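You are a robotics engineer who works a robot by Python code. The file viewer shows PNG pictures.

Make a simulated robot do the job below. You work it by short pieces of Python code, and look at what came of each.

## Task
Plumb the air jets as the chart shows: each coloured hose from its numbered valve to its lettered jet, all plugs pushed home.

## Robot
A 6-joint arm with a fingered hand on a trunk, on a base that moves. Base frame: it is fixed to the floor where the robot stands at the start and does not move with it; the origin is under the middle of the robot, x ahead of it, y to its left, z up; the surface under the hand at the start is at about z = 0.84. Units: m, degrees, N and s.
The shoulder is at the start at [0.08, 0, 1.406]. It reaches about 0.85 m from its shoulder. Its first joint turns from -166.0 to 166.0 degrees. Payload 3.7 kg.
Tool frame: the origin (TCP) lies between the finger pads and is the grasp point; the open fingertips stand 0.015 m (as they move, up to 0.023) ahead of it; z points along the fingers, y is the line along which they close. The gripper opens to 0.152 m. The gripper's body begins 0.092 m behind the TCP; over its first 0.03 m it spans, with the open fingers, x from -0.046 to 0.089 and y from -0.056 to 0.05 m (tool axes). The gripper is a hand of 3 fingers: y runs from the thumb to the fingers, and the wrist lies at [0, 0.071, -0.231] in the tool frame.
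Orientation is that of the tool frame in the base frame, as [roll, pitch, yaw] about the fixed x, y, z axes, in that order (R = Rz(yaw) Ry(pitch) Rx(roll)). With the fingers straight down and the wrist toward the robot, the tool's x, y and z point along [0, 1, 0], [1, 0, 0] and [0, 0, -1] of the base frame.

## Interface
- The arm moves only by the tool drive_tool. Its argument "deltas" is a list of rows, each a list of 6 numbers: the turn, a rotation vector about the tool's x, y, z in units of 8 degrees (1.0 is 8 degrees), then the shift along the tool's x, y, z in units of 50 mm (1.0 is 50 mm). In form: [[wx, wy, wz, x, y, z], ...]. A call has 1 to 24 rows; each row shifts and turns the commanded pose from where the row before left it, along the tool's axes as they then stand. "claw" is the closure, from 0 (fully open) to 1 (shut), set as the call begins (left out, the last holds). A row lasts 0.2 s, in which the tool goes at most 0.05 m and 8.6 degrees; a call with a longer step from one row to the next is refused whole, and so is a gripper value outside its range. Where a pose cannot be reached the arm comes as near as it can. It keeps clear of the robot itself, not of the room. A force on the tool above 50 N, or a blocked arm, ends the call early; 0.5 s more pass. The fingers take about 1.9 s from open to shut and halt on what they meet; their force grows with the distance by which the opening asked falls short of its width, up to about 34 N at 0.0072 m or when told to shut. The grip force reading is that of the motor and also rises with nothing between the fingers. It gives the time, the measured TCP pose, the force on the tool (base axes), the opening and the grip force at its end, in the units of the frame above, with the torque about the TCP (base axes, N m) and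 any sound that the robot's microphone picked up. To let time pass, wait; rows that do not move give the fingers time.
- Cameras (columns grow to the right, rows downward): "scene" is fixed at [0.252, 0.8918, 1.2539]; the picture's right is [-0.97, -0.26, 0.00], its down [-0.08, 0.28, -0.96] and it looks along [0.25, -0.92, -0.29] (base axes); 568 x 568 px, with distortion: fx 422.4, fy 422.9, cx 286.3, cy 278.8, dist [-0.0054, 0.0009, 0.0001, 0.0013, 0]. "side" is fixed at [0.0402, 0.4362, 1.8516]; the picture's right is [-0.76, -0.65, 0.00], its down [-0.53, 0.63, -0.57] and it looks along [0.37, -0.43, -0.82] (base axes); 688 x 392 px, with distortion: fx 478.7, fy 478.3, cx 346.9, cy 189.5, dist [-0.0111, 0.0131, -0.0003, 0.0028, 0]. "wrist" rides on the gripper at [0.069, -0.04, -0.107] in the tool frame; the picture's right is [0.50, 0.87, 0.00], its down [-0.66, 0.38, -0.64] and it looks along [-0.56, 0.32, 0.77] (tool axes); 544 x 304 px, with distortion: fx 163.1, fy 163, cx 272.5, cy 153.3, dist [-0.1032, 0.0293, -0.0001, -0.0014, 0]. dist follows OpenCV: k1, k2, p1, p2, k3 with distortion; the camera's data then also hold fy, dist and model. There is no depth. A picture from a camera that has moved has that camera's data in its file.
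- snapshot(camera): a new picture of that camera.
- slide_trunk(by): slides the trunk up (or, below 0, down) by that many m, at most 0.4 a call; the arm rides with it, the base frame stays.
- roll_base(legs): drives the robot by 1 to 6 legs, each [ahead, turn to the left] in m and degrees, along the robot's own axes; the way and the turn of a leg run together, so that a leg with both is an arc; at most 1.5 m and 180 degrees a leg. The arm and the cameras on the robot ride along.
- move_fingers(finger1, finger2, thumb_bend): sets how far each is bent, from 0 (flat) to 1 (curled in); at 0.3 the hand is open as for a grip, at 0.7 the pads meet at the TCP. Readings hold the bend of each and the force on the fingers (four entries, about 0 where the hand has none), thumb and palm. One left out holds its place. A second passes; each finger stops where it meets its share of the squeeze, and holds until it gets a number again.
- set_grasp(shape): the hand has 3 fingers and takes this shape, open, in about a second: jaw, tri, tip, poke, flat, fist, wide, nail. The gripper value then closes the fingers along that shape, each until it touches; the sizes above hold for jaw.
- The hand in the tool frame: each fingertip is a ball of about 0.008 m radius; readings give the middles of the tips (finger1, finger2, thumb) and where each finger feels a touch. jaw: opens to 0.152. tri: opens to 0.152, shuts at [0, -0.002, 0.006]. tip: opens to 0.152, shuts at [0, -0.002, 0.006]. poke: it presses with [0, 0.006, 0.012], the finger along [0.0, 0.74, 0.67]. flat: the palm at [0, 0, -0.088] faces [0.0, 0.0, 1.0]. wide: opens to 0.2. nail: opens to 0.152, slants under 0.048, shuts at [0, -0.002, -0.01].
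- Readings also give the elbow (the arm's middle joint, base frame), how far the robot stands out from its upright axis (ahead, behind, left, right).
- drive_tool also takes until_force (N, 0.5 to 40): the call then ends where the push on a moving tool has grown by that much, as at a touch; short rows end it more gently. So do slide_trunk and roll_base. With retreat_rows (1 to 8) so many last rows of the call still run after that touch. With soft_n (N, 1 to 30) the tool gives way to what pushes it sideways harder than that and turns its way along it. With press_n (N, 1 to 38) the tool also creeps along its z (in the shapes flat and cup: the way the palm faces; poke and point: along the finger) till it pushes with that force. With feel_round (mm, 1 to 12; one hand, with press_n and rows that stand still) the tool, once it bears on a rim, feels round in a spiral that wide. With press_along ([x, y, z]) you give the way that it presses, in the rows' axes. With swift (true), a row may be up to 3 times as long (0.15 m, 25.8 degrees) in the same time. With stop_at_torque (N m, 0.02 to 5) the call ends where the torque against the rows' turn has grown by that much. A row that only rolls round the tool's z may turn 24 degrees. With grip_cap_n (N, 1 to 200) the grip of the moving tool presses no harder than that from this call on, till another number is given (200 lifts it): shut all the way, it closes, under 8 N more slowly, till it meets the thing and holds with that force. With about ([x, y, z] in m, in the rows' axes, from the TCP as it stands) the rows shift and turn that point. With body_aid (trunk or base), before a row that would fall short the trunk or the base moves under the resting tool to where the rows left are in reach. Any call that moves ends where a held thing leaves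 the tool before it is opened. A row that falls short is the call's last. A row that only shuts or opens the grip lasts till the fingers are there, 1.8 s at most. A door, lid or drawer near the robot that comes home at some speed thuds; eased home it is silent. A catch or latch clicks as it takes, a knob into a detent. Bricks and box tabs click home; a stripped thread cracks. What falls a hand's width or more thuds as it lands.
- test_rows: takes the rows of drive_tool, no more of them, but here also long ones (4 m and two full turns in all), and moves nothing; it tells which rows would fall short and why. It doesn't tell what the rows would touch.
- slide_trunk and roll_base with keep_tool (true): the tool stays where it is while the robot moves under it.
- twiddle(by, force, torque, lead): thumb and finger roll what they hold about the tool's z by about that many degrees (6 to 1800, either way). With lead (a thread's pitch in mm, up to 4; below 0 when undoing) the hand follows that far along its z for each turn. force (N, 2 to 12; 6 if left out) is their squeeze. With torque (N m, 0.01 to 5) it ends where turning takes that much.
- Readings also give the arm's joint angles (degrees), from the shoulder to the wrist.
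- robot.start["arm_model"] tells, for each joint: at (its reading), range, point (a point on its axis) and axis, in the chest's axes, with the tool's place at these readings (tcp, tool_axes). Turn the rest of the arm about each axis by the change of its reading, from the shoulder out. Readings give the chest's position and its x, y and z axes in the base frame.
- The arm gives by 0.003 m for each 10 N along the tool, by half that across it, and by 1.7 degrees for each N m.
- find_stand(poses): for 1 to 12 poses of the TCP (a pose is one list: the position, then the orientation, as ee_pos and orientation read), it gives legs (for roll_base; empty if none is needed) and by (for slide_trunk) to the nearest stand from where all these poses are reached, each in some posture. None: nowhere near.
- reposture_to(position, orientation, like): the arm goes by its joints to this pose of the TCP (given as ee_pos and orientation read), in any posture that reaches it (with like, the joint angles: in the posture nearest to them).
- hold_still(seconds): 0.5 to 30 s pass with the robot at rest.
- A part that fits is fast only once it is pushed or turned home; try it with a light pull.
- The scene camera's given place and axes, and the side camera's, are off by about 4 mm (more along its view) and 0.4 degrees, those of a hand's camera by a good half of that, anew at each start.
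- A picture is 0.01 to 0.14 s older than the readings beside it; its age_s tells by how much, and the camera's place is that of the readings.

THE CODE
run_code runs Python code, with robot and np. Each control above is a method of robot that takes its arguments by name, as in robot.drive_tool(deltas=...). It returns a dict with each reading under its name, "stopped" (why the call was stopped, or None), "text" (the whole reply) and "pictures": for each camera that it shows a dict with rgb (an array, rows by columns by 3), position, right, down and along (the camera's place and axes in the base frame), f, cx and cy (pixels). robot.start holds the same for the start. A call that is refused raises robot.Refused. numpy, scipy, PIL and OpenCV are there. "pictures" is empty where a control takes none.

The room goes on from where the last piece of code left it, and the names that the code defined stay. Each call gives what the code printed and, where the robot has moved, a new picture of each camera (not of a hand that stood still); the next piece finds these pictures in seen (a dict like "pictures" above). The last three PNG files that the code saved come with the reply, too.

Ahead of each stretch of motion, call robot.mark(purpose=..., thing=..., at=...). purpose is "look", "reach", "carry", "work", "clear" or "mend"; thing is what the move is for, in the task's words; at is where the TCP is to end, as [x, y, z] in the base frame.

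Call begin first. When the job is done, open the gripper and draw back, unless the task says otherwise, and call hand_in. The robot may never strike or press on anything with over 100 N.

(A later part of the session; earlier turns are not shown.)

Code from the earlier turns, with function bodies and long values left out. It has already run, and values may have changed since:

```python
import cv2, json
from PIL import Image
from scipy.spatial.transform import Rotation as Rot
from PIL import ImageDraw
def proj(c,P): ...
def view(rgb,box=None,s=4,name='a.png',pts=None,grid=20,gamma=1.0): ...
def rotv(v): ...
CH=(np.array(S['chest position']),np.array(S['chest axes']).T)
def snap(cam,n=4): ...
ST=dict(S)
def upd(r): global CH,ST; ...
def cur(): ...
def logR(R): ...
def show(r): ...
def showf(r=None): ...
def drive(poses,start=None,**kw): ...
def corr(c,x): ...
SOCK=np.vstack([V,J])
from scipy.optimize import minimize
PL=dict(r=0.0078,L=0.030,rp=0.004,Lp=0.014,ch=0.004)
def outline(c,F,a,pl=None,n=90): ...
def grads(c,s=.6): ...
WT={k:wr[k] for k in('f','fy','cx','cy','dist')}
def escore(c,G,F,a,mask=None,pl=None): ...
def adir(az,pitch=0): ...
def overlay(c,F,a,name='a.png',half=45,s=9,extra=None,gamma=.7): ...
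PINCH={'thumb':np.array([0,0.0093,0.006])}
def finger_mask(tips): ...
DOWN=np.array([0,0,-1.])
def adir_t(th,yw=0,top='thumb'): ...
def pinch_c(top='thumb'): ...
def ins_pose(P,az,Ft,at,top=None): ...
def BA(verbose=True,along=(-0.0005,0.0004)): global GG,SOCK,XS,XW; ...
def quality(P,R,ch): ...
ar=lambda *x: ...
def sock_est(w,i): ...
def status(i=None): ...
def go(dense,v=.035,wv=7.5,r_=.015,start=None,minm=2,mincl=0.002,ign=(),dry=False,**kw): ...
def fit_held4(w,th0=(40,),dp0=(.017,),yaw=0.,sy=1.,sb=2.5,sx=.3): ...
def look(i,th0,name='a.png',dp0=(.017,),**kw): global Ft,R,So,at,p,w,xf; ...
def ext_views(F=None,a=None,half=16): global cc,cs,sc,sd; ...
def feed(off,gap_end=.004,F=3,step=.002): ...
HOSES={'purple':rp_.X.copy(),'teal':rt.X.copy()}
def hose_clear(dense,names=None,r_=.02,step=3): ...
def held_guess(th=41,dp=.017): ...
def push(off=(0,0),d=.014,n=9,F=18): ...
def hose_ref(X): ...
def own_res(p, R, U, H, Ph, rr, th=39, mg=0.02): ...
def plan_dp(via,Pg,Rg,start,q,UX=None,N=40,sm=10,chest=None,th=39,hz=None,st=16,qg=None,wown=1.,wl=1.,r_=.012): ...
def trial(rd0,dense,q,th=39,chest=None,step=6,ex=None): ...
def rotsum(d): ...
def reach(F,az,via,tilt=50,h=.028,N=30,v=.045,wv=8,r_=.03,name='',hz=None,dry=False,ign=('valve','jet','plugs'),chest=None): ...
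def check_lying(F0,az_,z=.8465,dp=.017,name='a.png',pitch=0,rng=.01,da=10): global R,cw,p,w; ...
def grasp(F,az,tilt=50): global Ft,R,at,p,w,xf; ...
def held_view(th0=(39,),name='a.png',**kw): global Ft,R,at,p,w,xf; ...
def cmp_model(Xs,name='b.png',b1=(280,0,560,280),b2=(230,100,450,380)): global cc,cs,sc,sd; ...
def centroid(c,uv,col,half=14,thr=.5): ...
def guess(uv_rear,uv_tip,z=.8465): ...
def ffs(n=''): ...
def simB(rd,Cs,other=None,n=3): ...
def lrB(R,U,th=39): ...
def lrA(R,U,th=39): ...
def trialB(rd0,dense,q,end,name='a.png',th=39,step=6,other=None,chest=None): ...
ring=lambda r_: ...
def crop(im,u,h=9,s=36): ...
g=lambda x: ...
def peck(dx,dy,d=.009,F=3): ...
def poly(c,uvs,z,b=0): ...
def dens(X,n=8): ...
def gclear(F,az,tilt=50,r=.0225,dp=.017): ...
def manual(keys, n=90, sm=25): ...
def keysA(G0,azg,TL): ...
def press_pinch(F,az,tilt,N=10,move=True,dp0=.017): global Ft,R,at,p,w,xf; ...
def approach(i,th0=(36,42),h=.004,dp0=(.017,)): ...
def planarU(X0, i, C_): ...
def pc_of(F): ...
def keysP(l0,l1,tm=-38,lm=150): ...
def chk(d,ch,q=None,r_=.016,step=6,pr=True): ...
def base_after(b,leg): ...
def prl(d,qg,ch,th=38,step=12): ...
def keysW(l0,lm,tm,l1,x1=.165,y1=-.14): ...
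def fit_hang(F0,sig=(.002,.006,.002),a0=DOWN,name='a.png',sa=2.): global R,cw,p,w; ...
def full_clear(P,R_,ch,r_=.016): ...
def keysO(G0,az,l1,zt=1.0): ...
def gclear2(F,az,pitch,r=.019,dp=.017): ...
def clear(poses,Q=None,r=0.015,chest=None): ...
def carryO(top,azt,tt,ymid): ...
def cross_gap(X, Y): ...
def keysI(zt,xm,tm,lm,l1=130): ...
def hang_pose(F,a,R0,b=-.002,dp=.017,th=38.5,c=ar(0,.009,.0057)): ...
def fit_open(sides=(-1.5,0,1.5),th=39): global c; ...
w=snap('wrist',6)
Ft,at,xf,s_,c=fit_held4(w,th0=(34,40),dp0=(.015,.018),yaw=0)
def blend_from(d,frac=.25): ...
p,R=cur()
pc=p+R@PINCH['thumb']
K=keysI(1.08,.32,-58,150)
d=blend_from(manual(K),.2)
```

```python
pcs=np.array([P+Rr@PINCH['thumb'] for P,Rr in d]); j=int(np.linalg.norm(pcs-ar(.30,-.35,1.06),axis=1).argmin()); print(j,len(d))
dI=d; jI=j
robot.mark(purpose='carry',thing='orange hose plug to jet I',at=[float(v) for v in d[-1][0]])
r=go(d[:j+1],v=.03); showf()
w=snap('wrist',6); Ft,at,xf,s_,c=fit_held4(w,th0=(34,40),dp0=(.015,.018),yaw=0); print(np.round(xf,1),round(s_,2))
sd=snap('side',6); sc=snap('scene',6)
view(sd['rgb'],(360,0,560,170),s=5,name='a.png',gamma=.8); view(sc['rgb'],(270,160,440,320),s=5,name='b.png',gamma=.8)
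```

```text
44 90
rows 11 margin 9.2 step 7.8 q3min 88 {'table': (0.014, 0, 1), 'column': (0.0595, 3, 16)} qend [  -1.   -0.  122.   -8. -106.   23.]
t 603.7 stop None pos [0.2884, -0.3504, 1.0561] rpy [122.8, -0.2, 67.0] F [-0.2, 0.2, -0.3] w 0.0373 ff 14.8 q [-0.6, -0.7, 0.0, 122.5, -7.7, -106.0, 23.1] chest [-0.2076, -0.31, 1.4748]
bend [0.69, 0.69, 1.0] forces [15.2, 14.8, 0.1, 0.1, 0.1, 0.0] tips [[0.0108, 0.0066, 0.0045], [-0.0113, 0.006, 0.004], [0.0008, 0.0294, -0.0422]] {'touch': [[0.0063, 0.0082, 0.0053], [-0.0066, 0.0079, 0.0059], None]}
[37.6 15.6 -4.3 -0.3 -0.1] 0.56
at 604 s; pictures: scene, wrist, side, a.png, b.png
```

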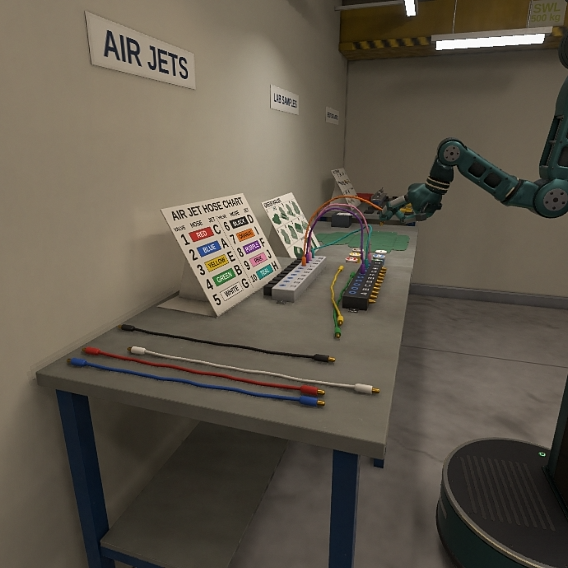

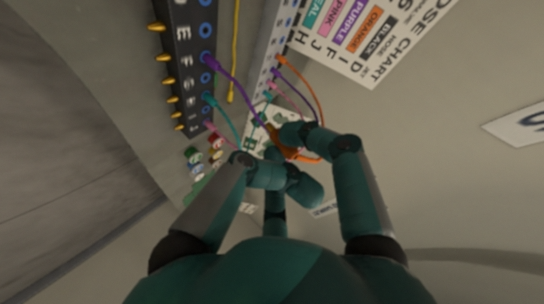

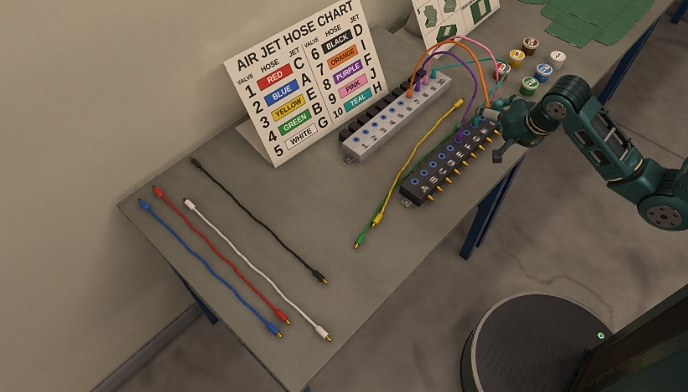

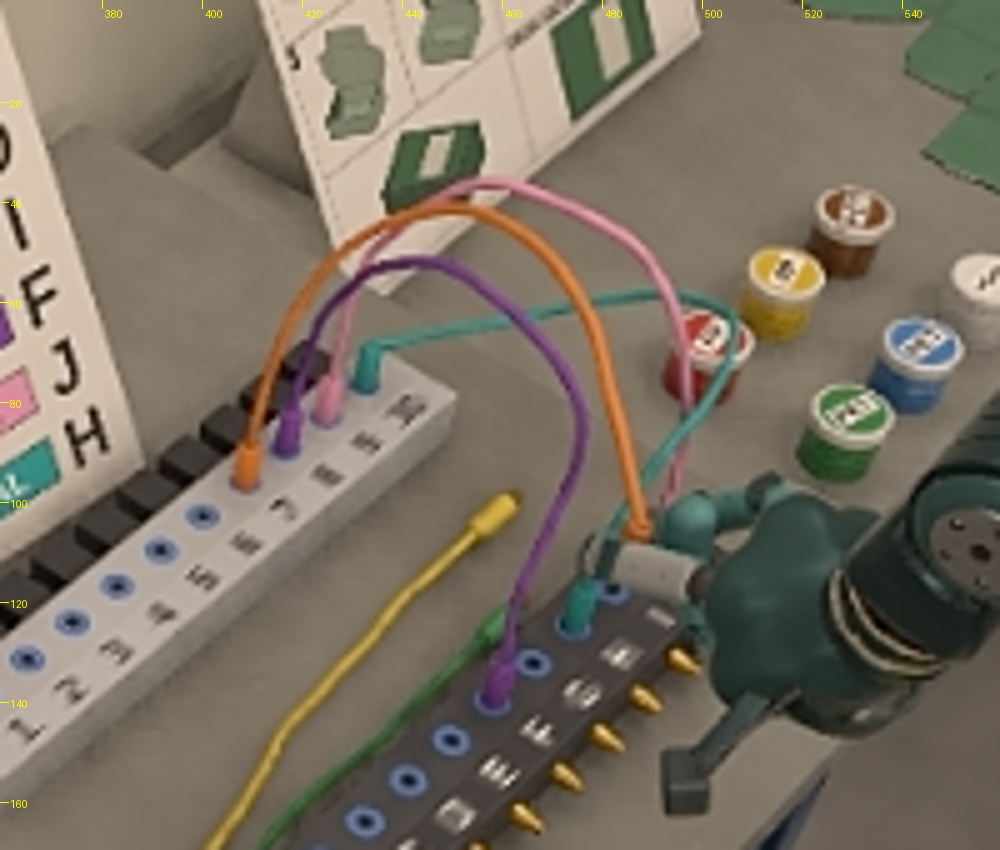

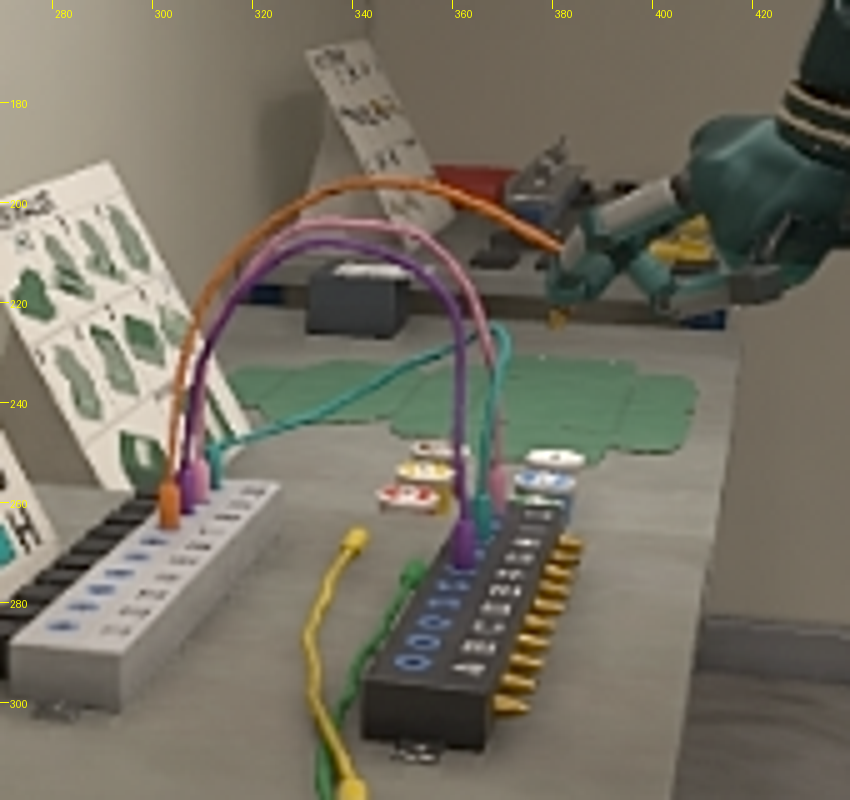

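```python
K2=[(cur()[0]+cur()[1]@PINCH['thumb'],157,-57.2)]+K[4:]
d=manual(K2,n=70,sm=18)
Pe,Re=ins_pose(SOCK[18]+[0,0,.016+PL['Lp']+.004],130,Ft,at); print(Pe,d[-1][0],np.degrees(np.linalg.norm(logR(Re.T@d[-1][1]))))
def blend_to(d,Pe,Re,frac=.3):
    dp=Pe-d[-1][0]; rv=Rot.from_matrix(Re@d[-1][1].T).as_rotvec(); n=len(d); out=[]
    for i,(P,Rr) in enumerate(d):
        u=min(1,(n-1-i)/(frac*n)); k=1-(3*u*u-2*u**3); out.append((P+dp*k,rotv(rv*k)@Rr))
    return out
d=blend_to(blend_from(d,.2),Pe,Re)
print(hose_clear(d,['teal','pink','purple'],step=5))
print(go(d,v=.03,dry=True) is not None)
for n in ['teal','pink','purple']: print(n,np.round(HOSES[n][::3],3).tolist())
```

```text
[ 0.3417 -0.4944  0.925 ] [ 0.3424 -0.4954  0.9235] 0.6053515806928164
[(0.086, 4), (0.077, 4), (0.07, 4), (0.06, 0), (0.053, 0), (0.051, 0), (0.054, 1), (0.057, 1), (0.053, 0), (0.036, 0), (0.015, 0), (-0.002, 0), (-0.006, 0), (0.001, 9), (-0.003, 8)]
rows 11 margin 7.1 step 10.5 q3min 68 {'jet': (0.0396, 10, 4), 'plugs': (0.0121, 10, 0)} qend [ 19.  24.  68.   2. -94.  33.]
True
teal [[0.545, -0.55, 0.86], [0.532, -0.568, 0.905], [0.487, -0.615, 0.912], [0.432, -0.64, 0.936], [0.38, -0.624, 0.97], [0.349, -0.571, 0.99], [0.344, -0.509, 0.976], [0.35, -0.47, 0.926], [0.351, -0.467, 0.86]]
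pink [[0.547, -0.514, 0.86], [0.547, -0.514, 0.926], [0.54, -0.515, 0.991], [0.506, -0.519, 1.047], [0.447, -0.527, 1.07], [0.388, -0.535, 1.047], [0.355, -0.539, 0.991], [0.347, -0.54, 0.926], [0.347, -0.54, 0.86]]
purple [[0.549, -0.477, 0.86], [0.549, -0.477, 0.926], [0.54, -0.473, 0.991], [0.507, -0.46, 1.045], [0.448, -0.442, 1.068], [0.385, -0.432, 1.045], [0.355, -0.413, 0.991], [0.353, -0.397, 0.926], [0.355, -0.394, 0.86]]
at 604 s; pictures: scene, wrist, side
```

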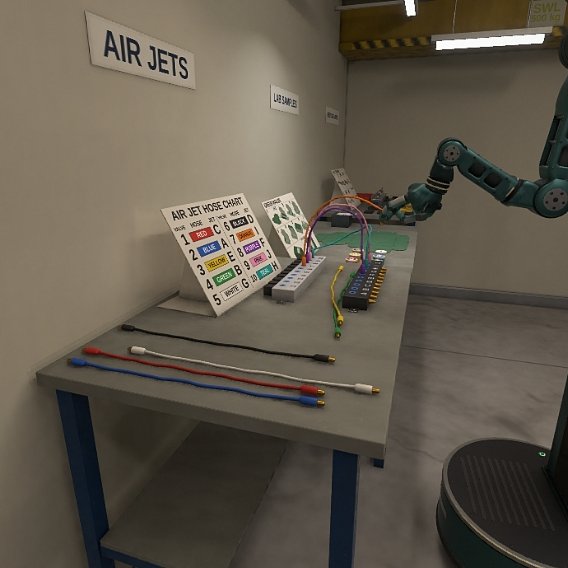

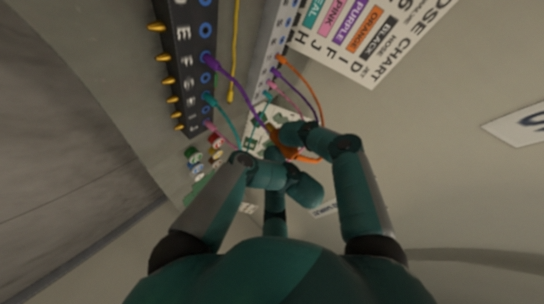

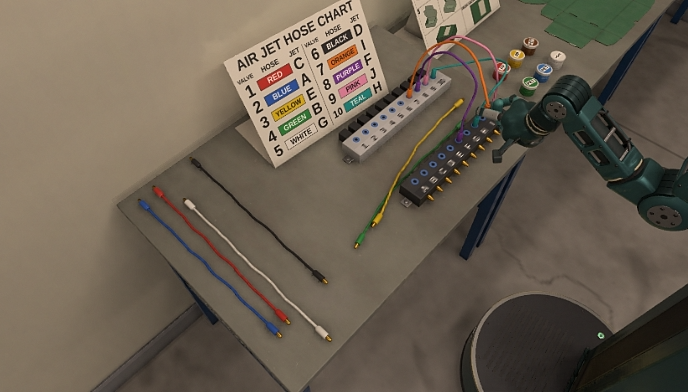

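```python
r=go(d,v=.03); showf()
look(18,(34,40),dp0=(.0155,)); ext_views(half=22)
```

```text
rows 11 margin 7.1 step 10.5 q3min 68 {'jet': (0.0396, 10, 4), 'plugs': (0.0121, 10, 0)} qend [ 19.  24.  68.   2. -94.  33.]
t 606.3 stop None pos [0.3416, -0.4967, 0.9274] rpy [142.0, -0.5, 40.0] F [-0.5, -0.6, 1.5] w 0.0378 ff 14.6 q [19.6, 23.4, 0.0, 69.2, 1.5, -94.0, 33.0] chest [-0.2079, -0.3102, 1.4748]
bend [0.69, 0.69, 1.0] forces [14.4, 13.9, 0.0, 0.1, 0.0, 0.0] tips [[0.0108, 0.0066, 0.0045], [-0.0113, 0.006, 0.004], [0.0008, 0.0294, -0.0422]] {'touch': [[0.0056, 0.0079, 0.0064], [-0.0058, 0.0084, 0.006], None]}
fit [36.1 15.8 -4.5 -0.7 -0. ] 0.49 rings [-0.7 -1.5  0.3] [('G', 0.94)] | tip-socket mm [ 1.1 -1.9 21.9] axis deg [ 1.  -1.5]
at 607 s; pictures: scene, wrist, side, a.png, b.png
```

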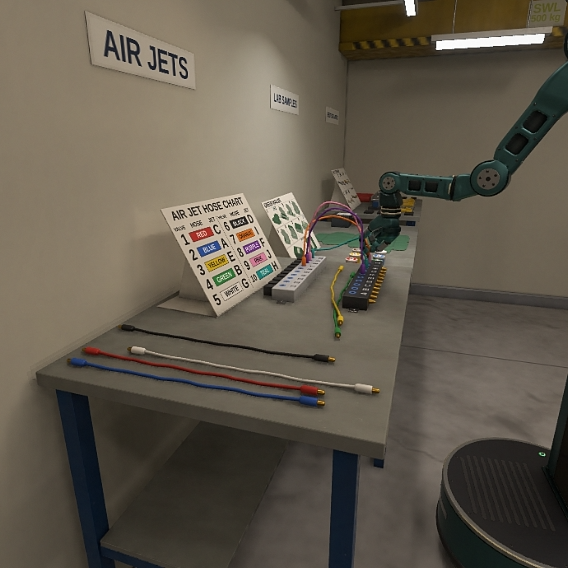

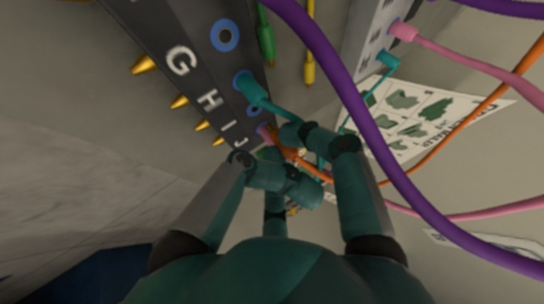

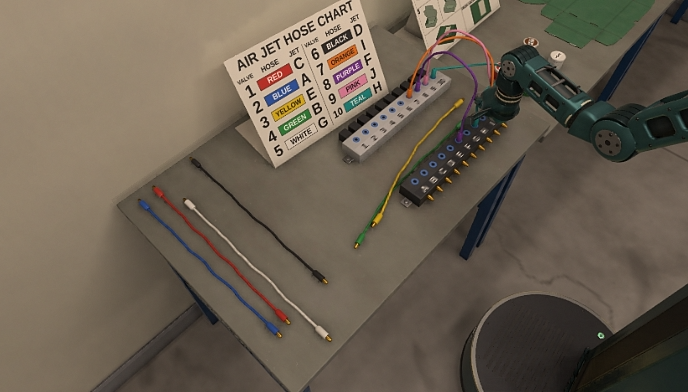

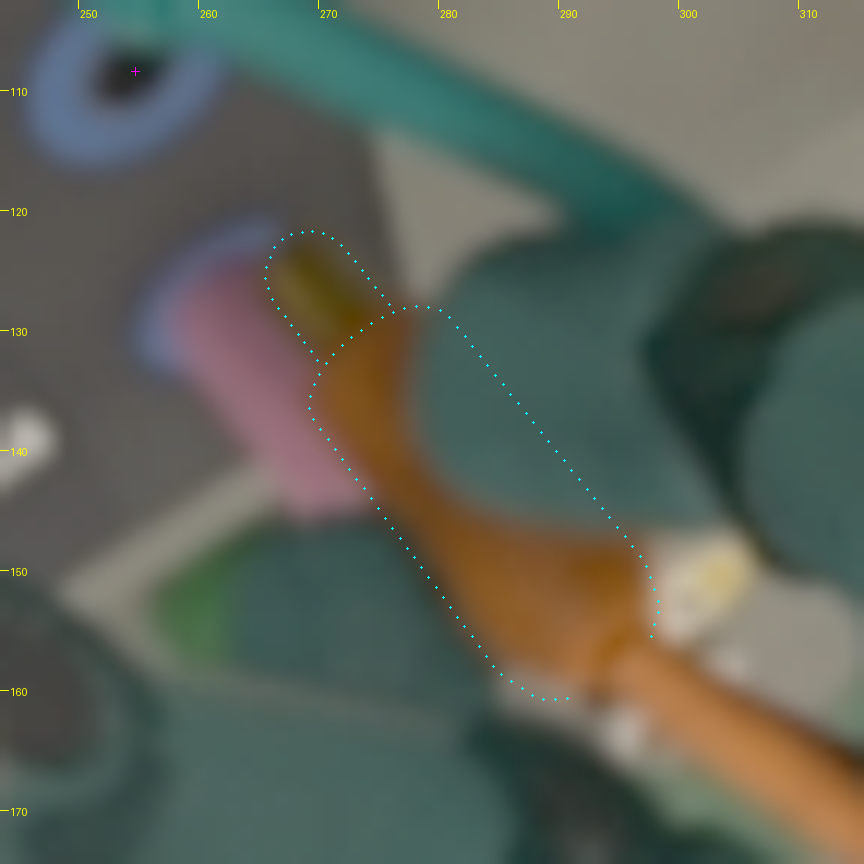

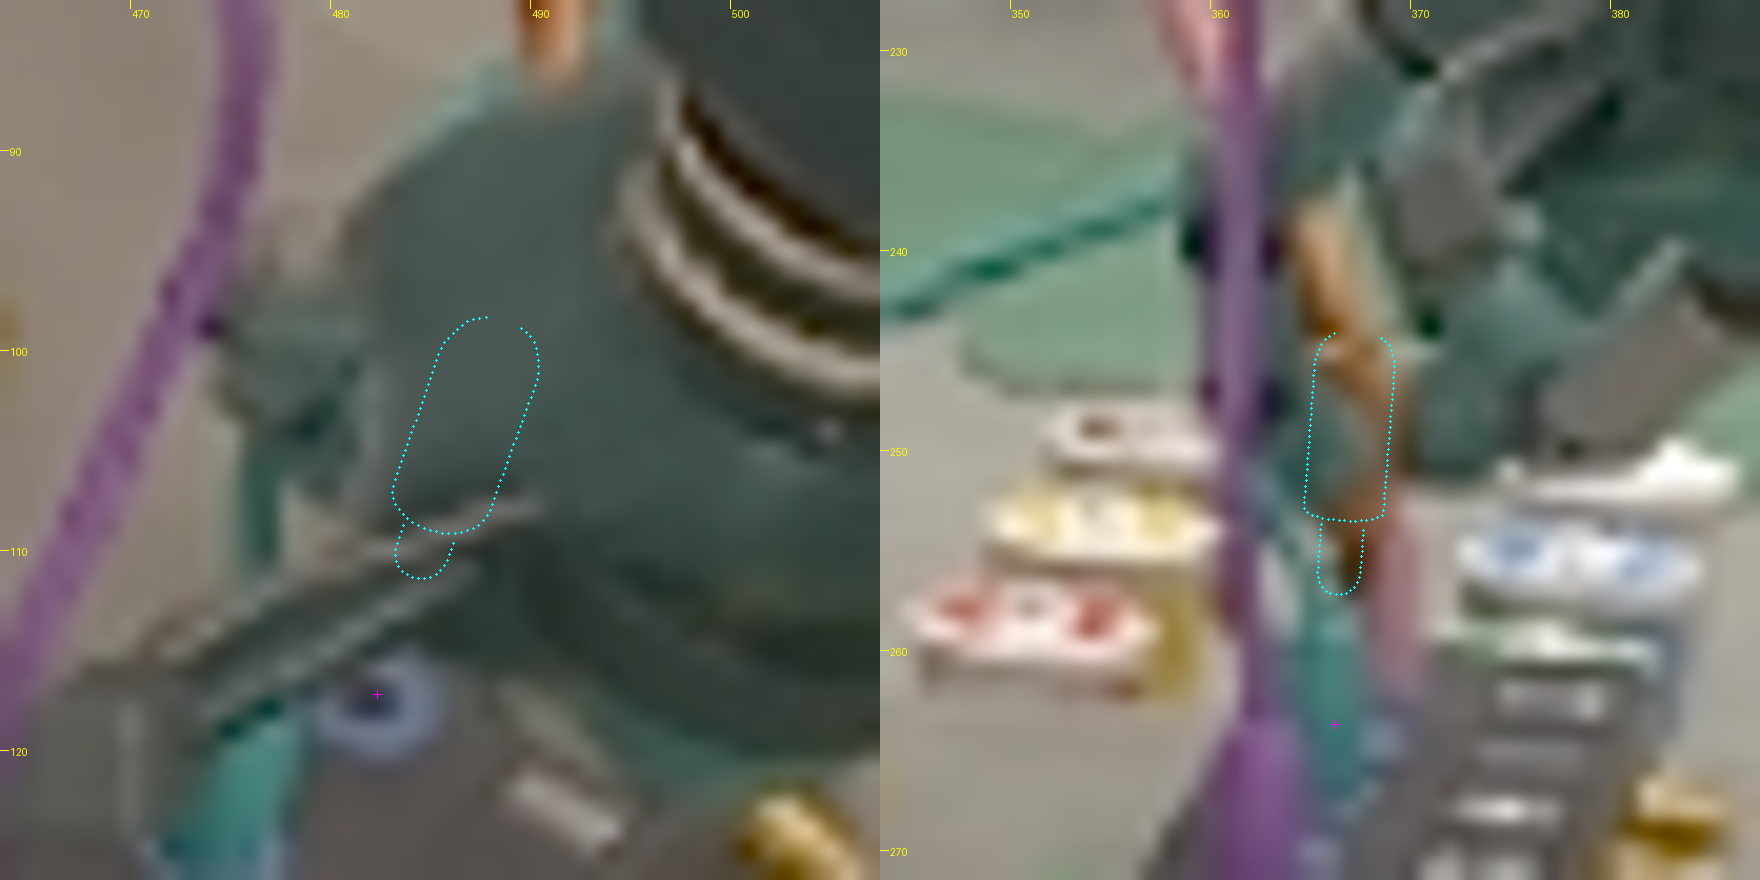

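```python
approach(18,(34,40),dp0=(.0155,))
pp,RR=cur(); print(quality(pp-[0,0,.029],RR,CH)[:2])
```

```text
t 608.5 stop None pos [0.3423, -0.4952, 0.9092] rpy [143.6, -0.6, 40.2] F [0.3, -1.5, 2.9] w 0.0376 ff 13.6 q [20.1, 24.8, 0.0, 63.5, 2.5, -91.0, 32.3] chest [-0.2079, -0.3102, 1.4748]
bend [0.69, 0.69, 1.0] forces [14.1, 13.6, 0.0, 0.2, 0.1, 0.0] tips [[0.0108, 0.0066, 0.0045], [-0.0113, 0.006, 0.004], [0.0008, 0.0294, -0.0422]] {'touch': [[0.0059, 0.0076, 0.0066], [-0.0065, 0.0069, 0.0072], None]}
fit [36.8 16.6 -5.1 -0.6 -0. ] 0.51 rings [-1.1 -1.1  0.2] [('G', 0.93)] | tip-socket mm [ 1.7 -0.9  2.9] axis deg [-0.2  0.4]
(np.float64(31.78013506159388), array([ 19.8331,  26.6023,  53.8604,   2.4434, -83.2199,  32.1882]))
at 609 s; pictures: scene, wrist, side, a.png, b.png
```

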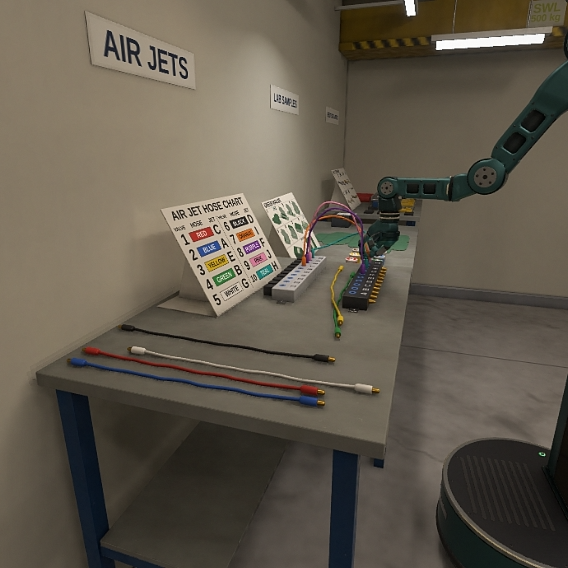

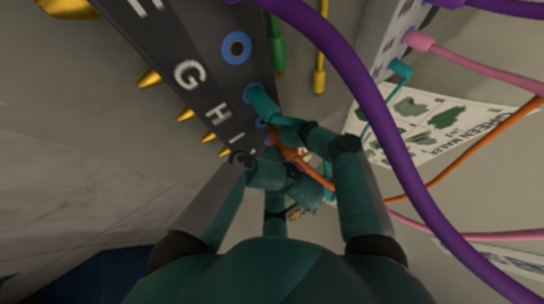

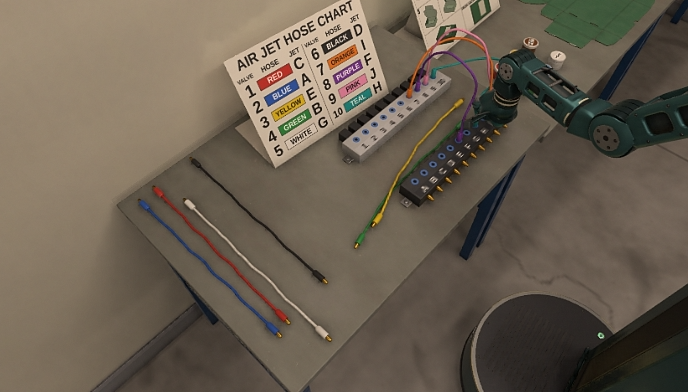

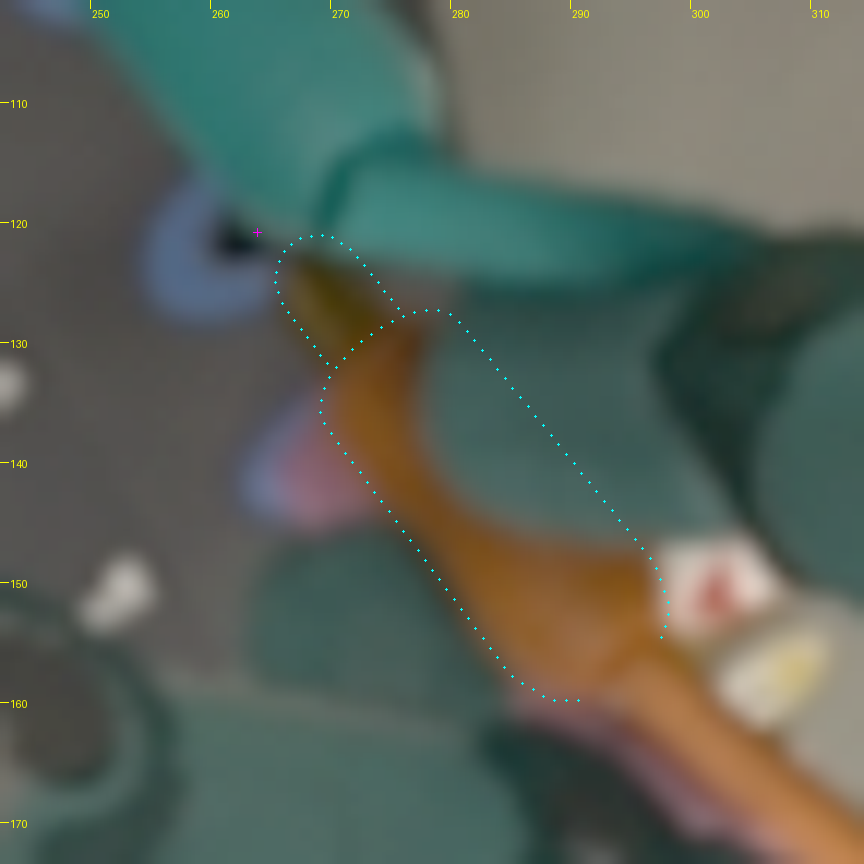

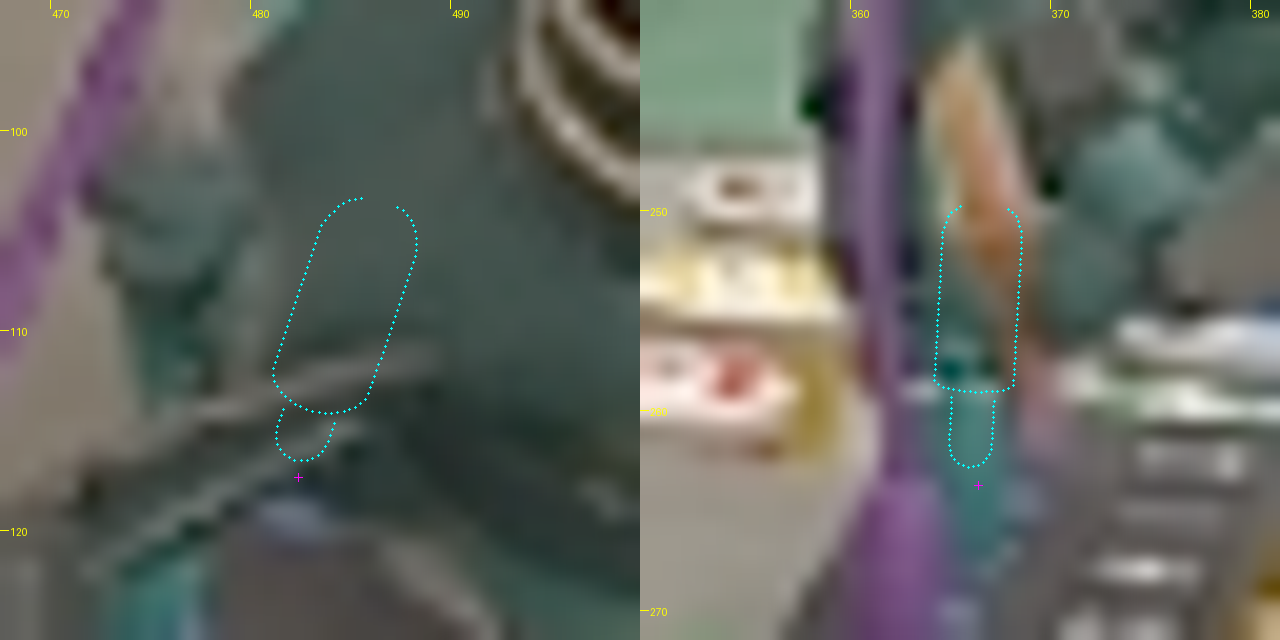

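```python
p,R,So,obs,cw=sock_est(w,18)
box=(235,95,295,150); s=15
im=view(w['rgb'],box,s,None,grid=10,gamma=.55); dr=ImageDraw.Draw(im)
for S_ in (So,So+SOCK[19]-SOCK[18],So+SOCK[17]-SOCK[18]):
  for rad in (.0038,.0105):
    for u in proj(cw,np.array([S_+rad*adir(a) for a in range(0,360,8)])):
        X=(u[0]+.5-box[0])*s;Y=(u[1]+.5-box[1])*s; dr.ellipse([X-1.5,Y-1.5,X+1.5,Y+1.5],fill=(255,255,0))
for u in outline(cw,p+R@Ft,R@at)[0]:
    X=(u[0]+.5-box[0])*s;Y=(u[1]+.5-box[1])*s; dr.ellipse([X-1,Y-1,X+1,Y+1],fill=(0,255,255))
im.save('a.png')
box=(205,20,265,75)
im=view(w['rgb'],box,s,None,grid=10,gamma=.55); dr=ImageDraw.Draw(im)
for rad in (.0038,.0105):
    for u in proj(cw,np.array([So+SOCK[16]-SOCK[18]+rad*adir(a) for a in range(0,360,8)])):
        X=(u[0]+.5-box[0])*s;Y=(u[1]+.5-box[1])*s; dr.ellipse([X-1.5,Y-1.5,X+1.5,Y+1.5],fill=(255,255,0))
im.save('b.png')
```

```text
at 609 s; pictures: a.png, b.png
```

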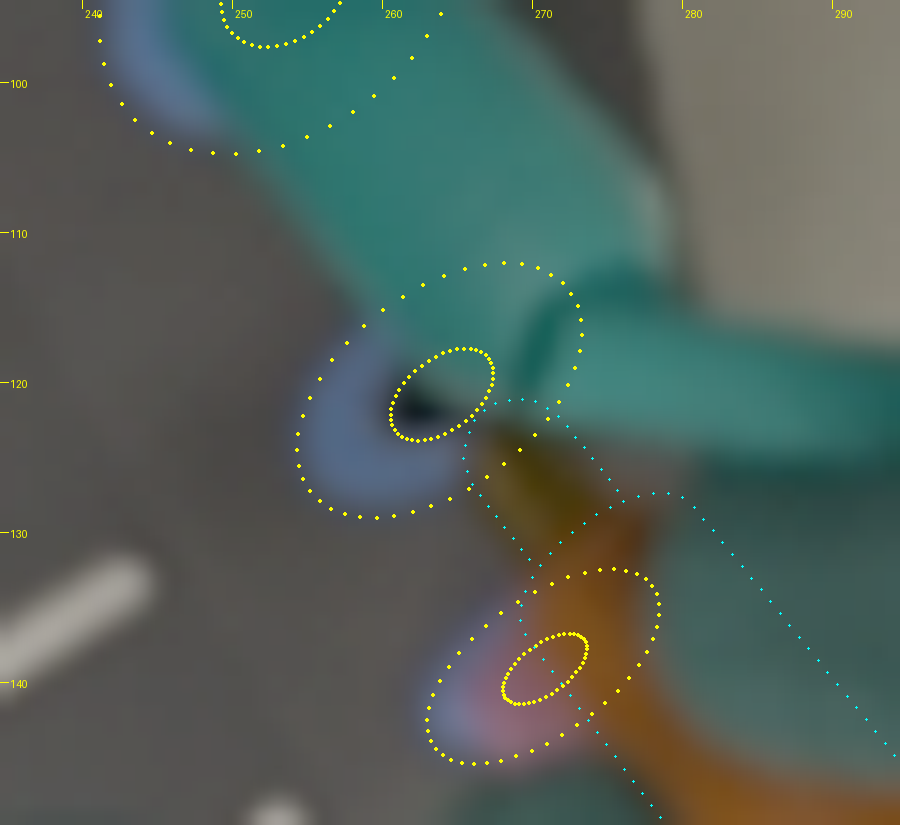

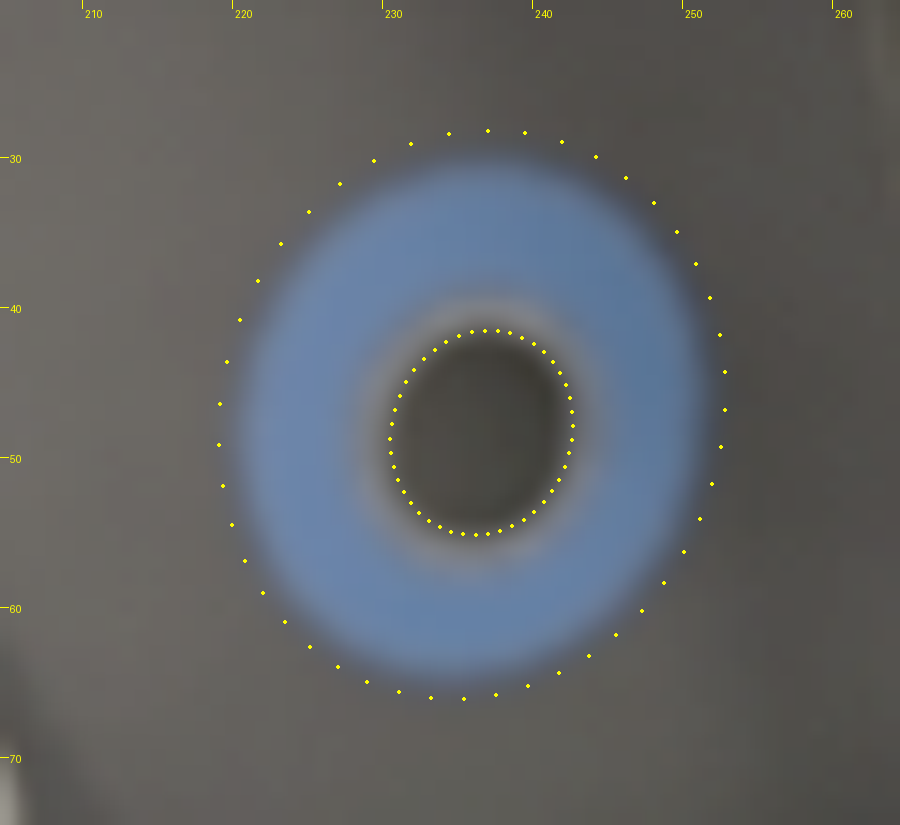

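```python
robot.mark(purpose='work',thing='push the orange plug home in jet I',at=[float(v) for v in cur()[0]-[0,0,.018]])
r=feed((.0016,-.0009),F=4); showf()
look(18,(34,40),dp0=(.0155,))
```

```text
t 611.0 stop stopped in row 10: the force on the tool changed by as much as was asked; the commanded pose now lies on the row's line, as far along as the tool got F [-0.4, -1.5, 3.0] T [0.06, -0.08, -0.05] ff [14.6, 14.6, 0.1] heard None | front gap [1.4 0.7 9.5] touch [ 0.1  1.8 25.5] tipsx [ 10.8 -11.3]
bend [0.69, 0.69, 1.0] forces [14.6, 14.6, 0.1, 0.1, 0.0, 0.0] tips [[0.0108, 0.0066, 0.0045], [-0.0113, 0.006, 0.004], [0.0008, 0.0294, -0.0422]] {'touch': [[0.0054, 0.0079, 0.006], [-0.006, 0.0093, 0.0076], None]}
fit [39.1 13.8 -3.2 -1.1 -0.1] 0.47 rings [-1.2 -0.6  0. ] [('G', 0.92)] | tip-socket mm [-0.6  2.2 -2.2] axis deg [-1.7  1.8]
at 611 s; pictures: scene, wrist, side, a.png
```

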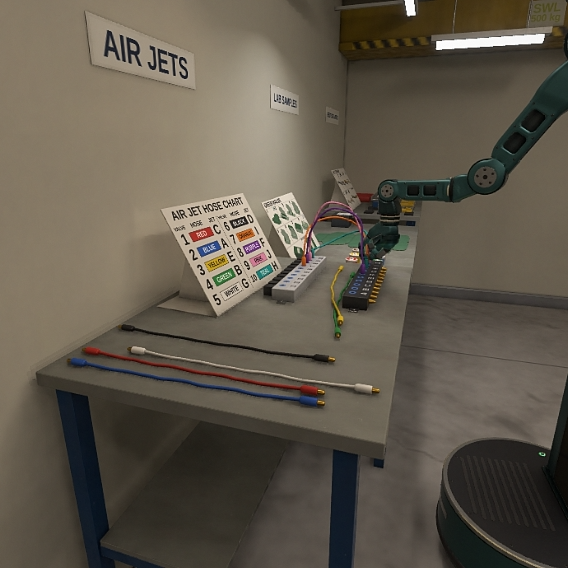

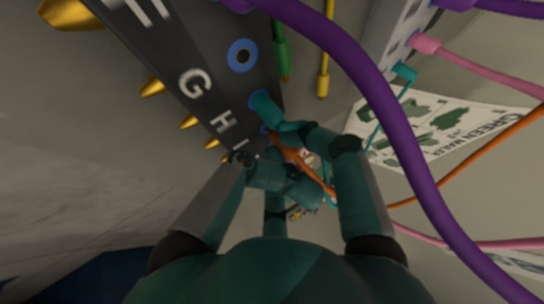

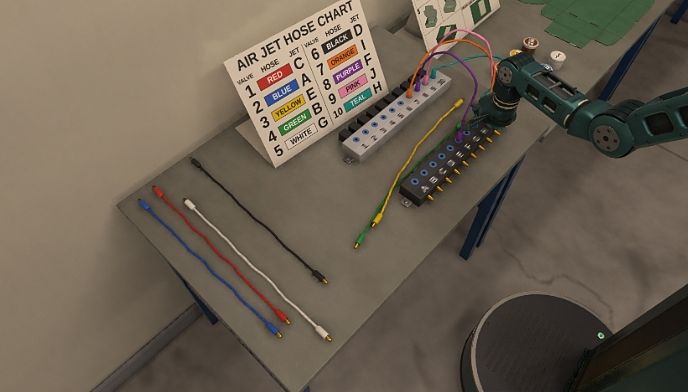

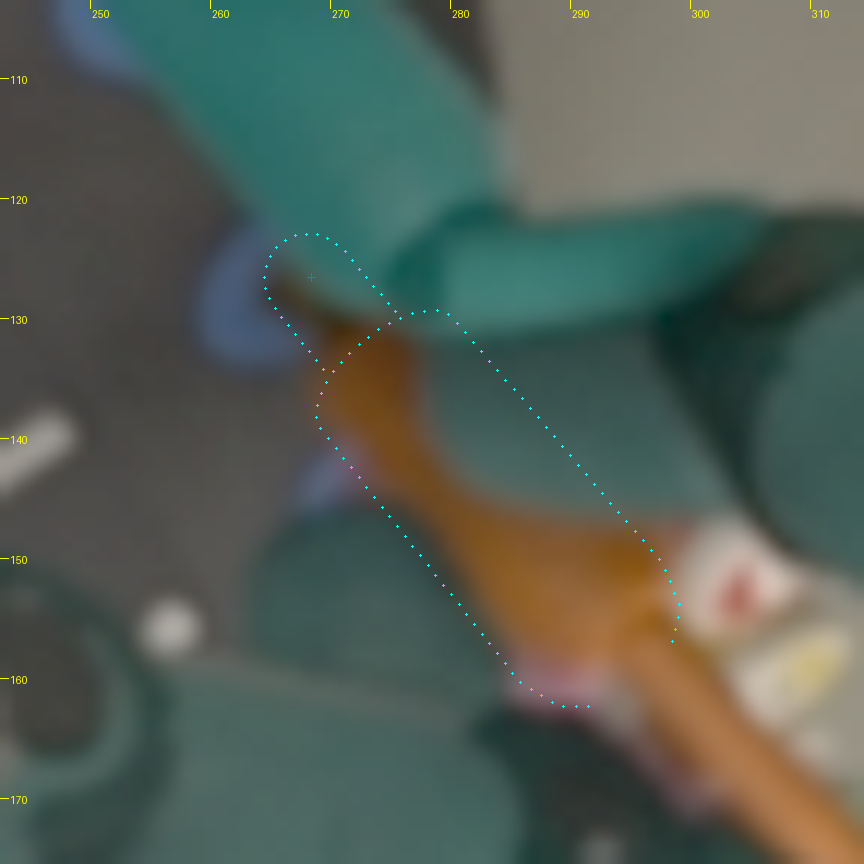

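```python
Ft,at=held_guess(37,.016); Ft=Ft+adir_t(127)*-.002
r=push((0,0),.017,10,21); showf()
w=snap('wrist',6); view(w['rgb'],(235,95,325,185),s=10,name='a.png',grid=10,gamma=.55)
```

```text
t 613.8 stop None F [-5.1, 0.2, 23.1] T [-0.08, -0.23, -0.01] ff [16.0, 21.3, 0.1] heard None | front gap [2.4 1.8 3.1] touch [ 1.1  1.3 16.9] tipsx [ 10.5 -12. ]
bend [0.7, 0.69, 1.0] forces [16.0, 21.3, 0.1, 0.0, 0.1, 0.0] tips [[0.0105, 0.0058, 0.0026], [-0.012, 0.0071, 0.0032], [-0.0004, 0.0288, -0.0416]] {'touch': [[0.0046, 0.0083, 0.0086], [-0.0067, 0.0084, 0.0084], None]}
at 614 s; pictures: scene, wrist, side, a.png
```

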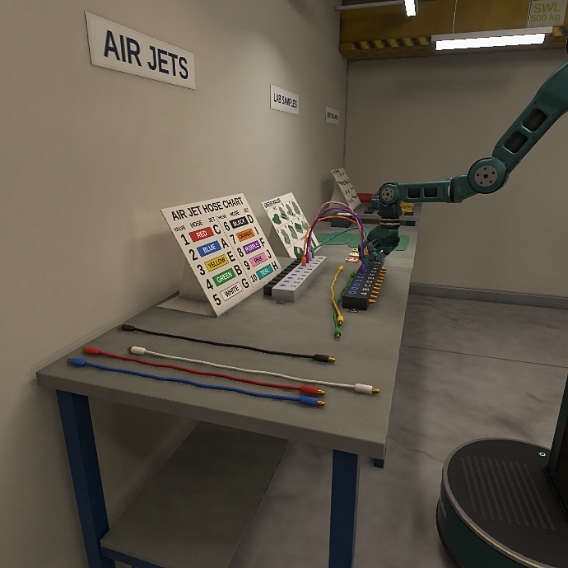

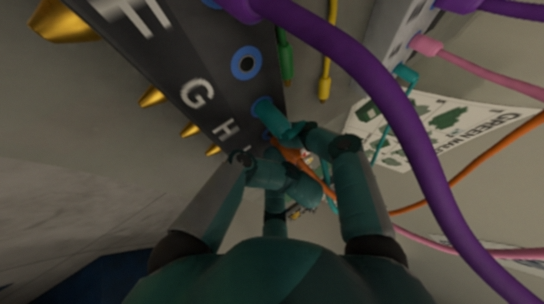

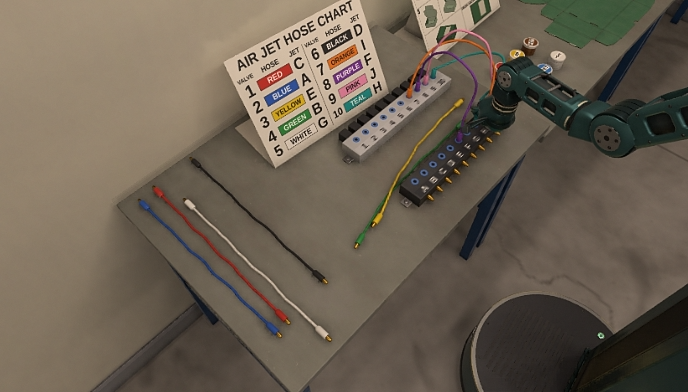

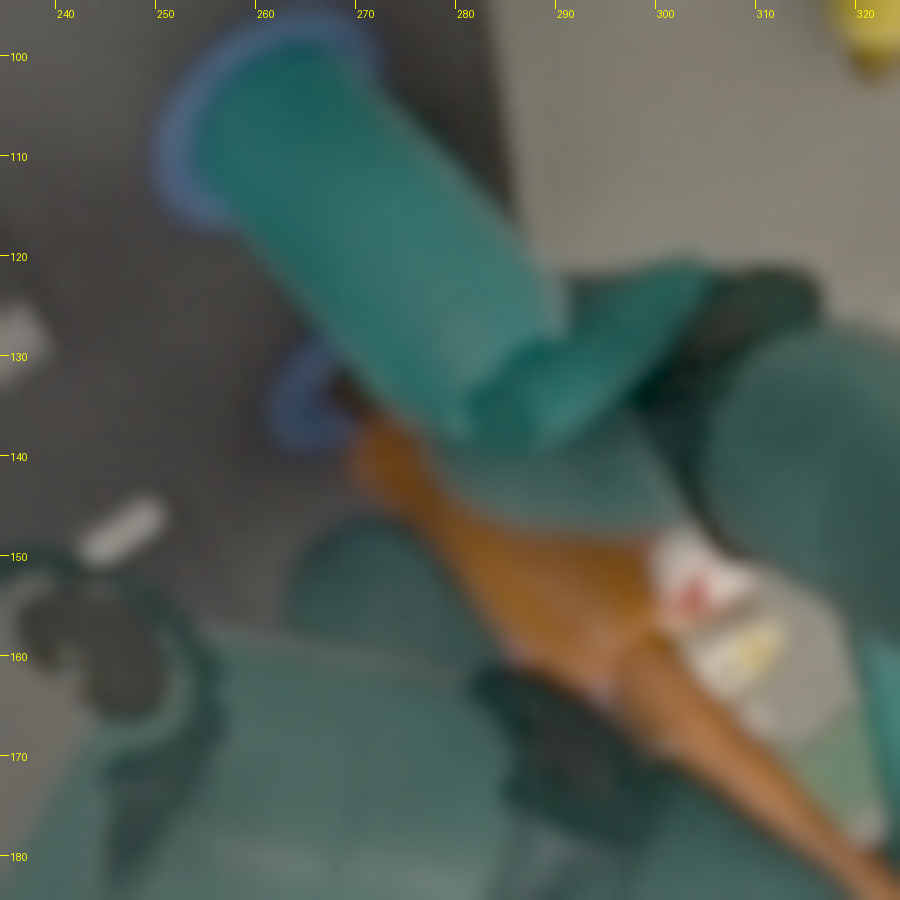

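```python
w=snap('wrist',10); p,R,So,obs,cw=sock_est(w,18); print(So-SOCK[18],obs)
G=grads(cw); mk=finger_mask(ST['fingertips'])
# mask the teal plug too
hsv=cv2.cvtColor(w['rgb'],cv2.COLOR_RGB2HSV).astype(float); tealm=((hsv[...,0]>75)&(hsv[...,0]<100)&(hsv[...,1]>90)).astype(np.uint8)
tealm=cv2.dilate(tealm,np.ones((3,3),np.uint8)); mk2=np.maximum(mk,tealm)
res=[]
for g in (0,2,4,6,8,10):
    def un(x):
        a=rotv(np.radians([x[0],x[1],0]))@DOWN; return So+ar(x[2],x[3],0)/1e3-a*g/1e3,a
    f=lambda x:-escore(cw,G,*un(x),mk2)+.004*((x[2:]/.4)**2).sum()+.002*((x[:2]/3)**2).sum()
    o=minimize(f,np.zeros(4),method='Nelder-Mead',options=dict(initial_simplex=np.vstack([np.zeros(4),np.diag([2,2,.3,.3])]))); print(g,np.round(o.x,1),round(-o.fun,3)); res.append((o.fun,un(o.x)))
F_,a_=min(res,key=lambda t:t[0])[1]; overlay(cw,F_,a_,'a.png',half=32,s=14,gamma=.5)
Fl=R.T@(F_-p)-pinch_c(); al=R.T@a_; th=np.degrees(np.arctan2(-al[1],al[2])); print('in the hand: dp %.1f b %.1f side %.1f th %.1f yaw %.1f'%(Fl@al*1e3,Fl@adir_t(th+90)*1e3,Fl[0]*1e3,th,np.degrees(al[0])))
show(ST)
```

```text
[-0.0013 -0.0001 -0.0001] [('G', 0.92)]
0 [ 1.2 -0.7  0.7  0. ] 0.314
2 [-1.3  0.9  0.5  0. ] 0.314
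4 [ 1.3  7.5  0.3 -0.3] 0.362
6 [-0.5  4.2  0.1 -0.1] 0.38
8 [-0.8  2.7  0.1  0. ] 0.387
10 [-3.4  1.1  0.1  0.1] 0.387
in the hand: dp 12.6 b -4.8 side -1.6 th 38.8 yaw -4.0
t 613.8 stop None pos [0.3429, -0.4937, 0.8946] rpy [142.3, -1.4, 40.2] F [-5.1, 0.2, 23.1] w 0.0362 ff 18.7 q [19.8, 25.2, 0.0, 58.6, 2.3, -85.3, 32.5] chest [-0.2119, -0.3059, 1.4738]
at 614 s; pictures: a.png
```

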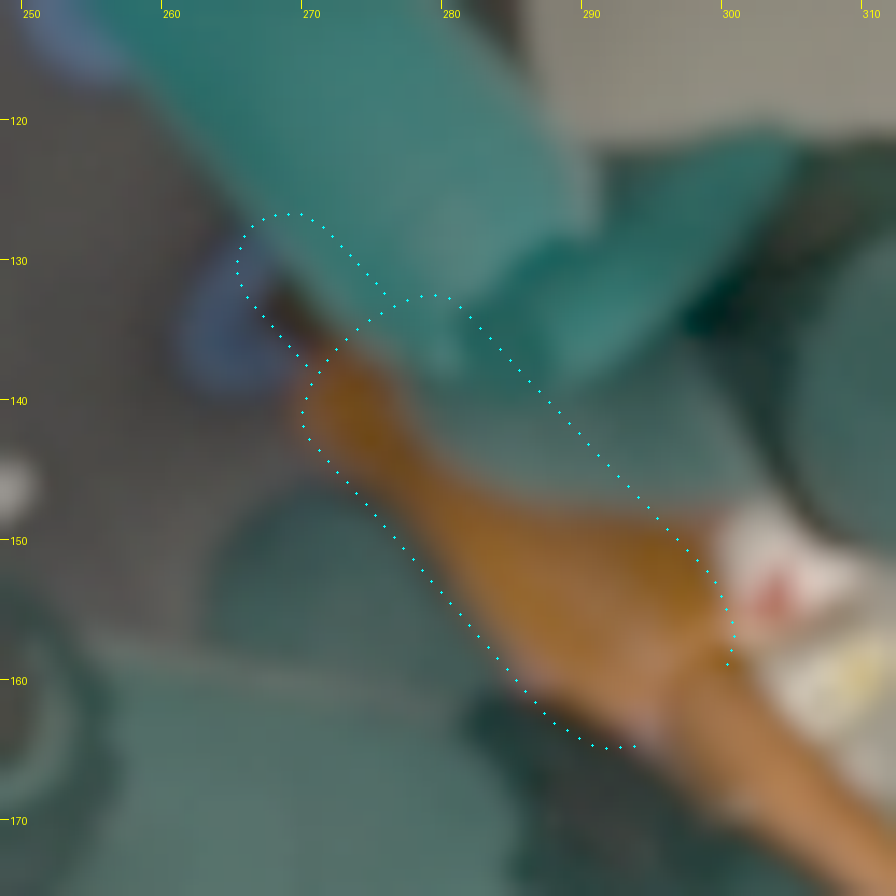

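```python
p,R=cur(); d=ar(-.0016,.0006,0)
rows=[[0,0,0]+[float(v) for v in R.T@(d/3)/.05]]*3+[[0]*6]*2
r=upd(robot.drive_tool(deltas=rows)); status(); showf(); show(ST)
w=snap('wrist',6); view(w['rgb'],(235,95,325,185),s=10,name='a.png',grid=10,gamma=.55)
```

```text
t 614.9 stop None F [-2.8, 0.6, 21.7] T [-0.09, -0.25, -0.02] ff [16.7, 20.1, 0.0] heard None | front gap [2.6 0.7 3.9] touch [ 1.5  0.4 17.2] tipsx [ 10.5 -12. ]
bend [0.7, 0.69, 1.0] forces [16.7, 20.1, 0.0, 0.0, 0.0, 0.0] tips [[0.0105, 0.0058, 0.0026], [-0.012, 0.0071, 0.0032], [-0.0004, 0.0288, -0.0416]] {'touch': [[0.0051, 0.0083, 0.0098], [-0.0069, 0.0078, 0.008], None]}
t 614.9 stop None pos [0.3426, -0.4938, 0.8945] rpy [142.3, -1.4, 40.2] F [-2.8, 0.6, 21.7] w 0.0365 ff 18.4 q [19.9, 24.9, 0.0, 59.2, 2.4, -85.4, 32.3] chest [-0.2108, -0.3069, 1.4749]
at 615 s; pictures: scene, wrist, side, a.png
```

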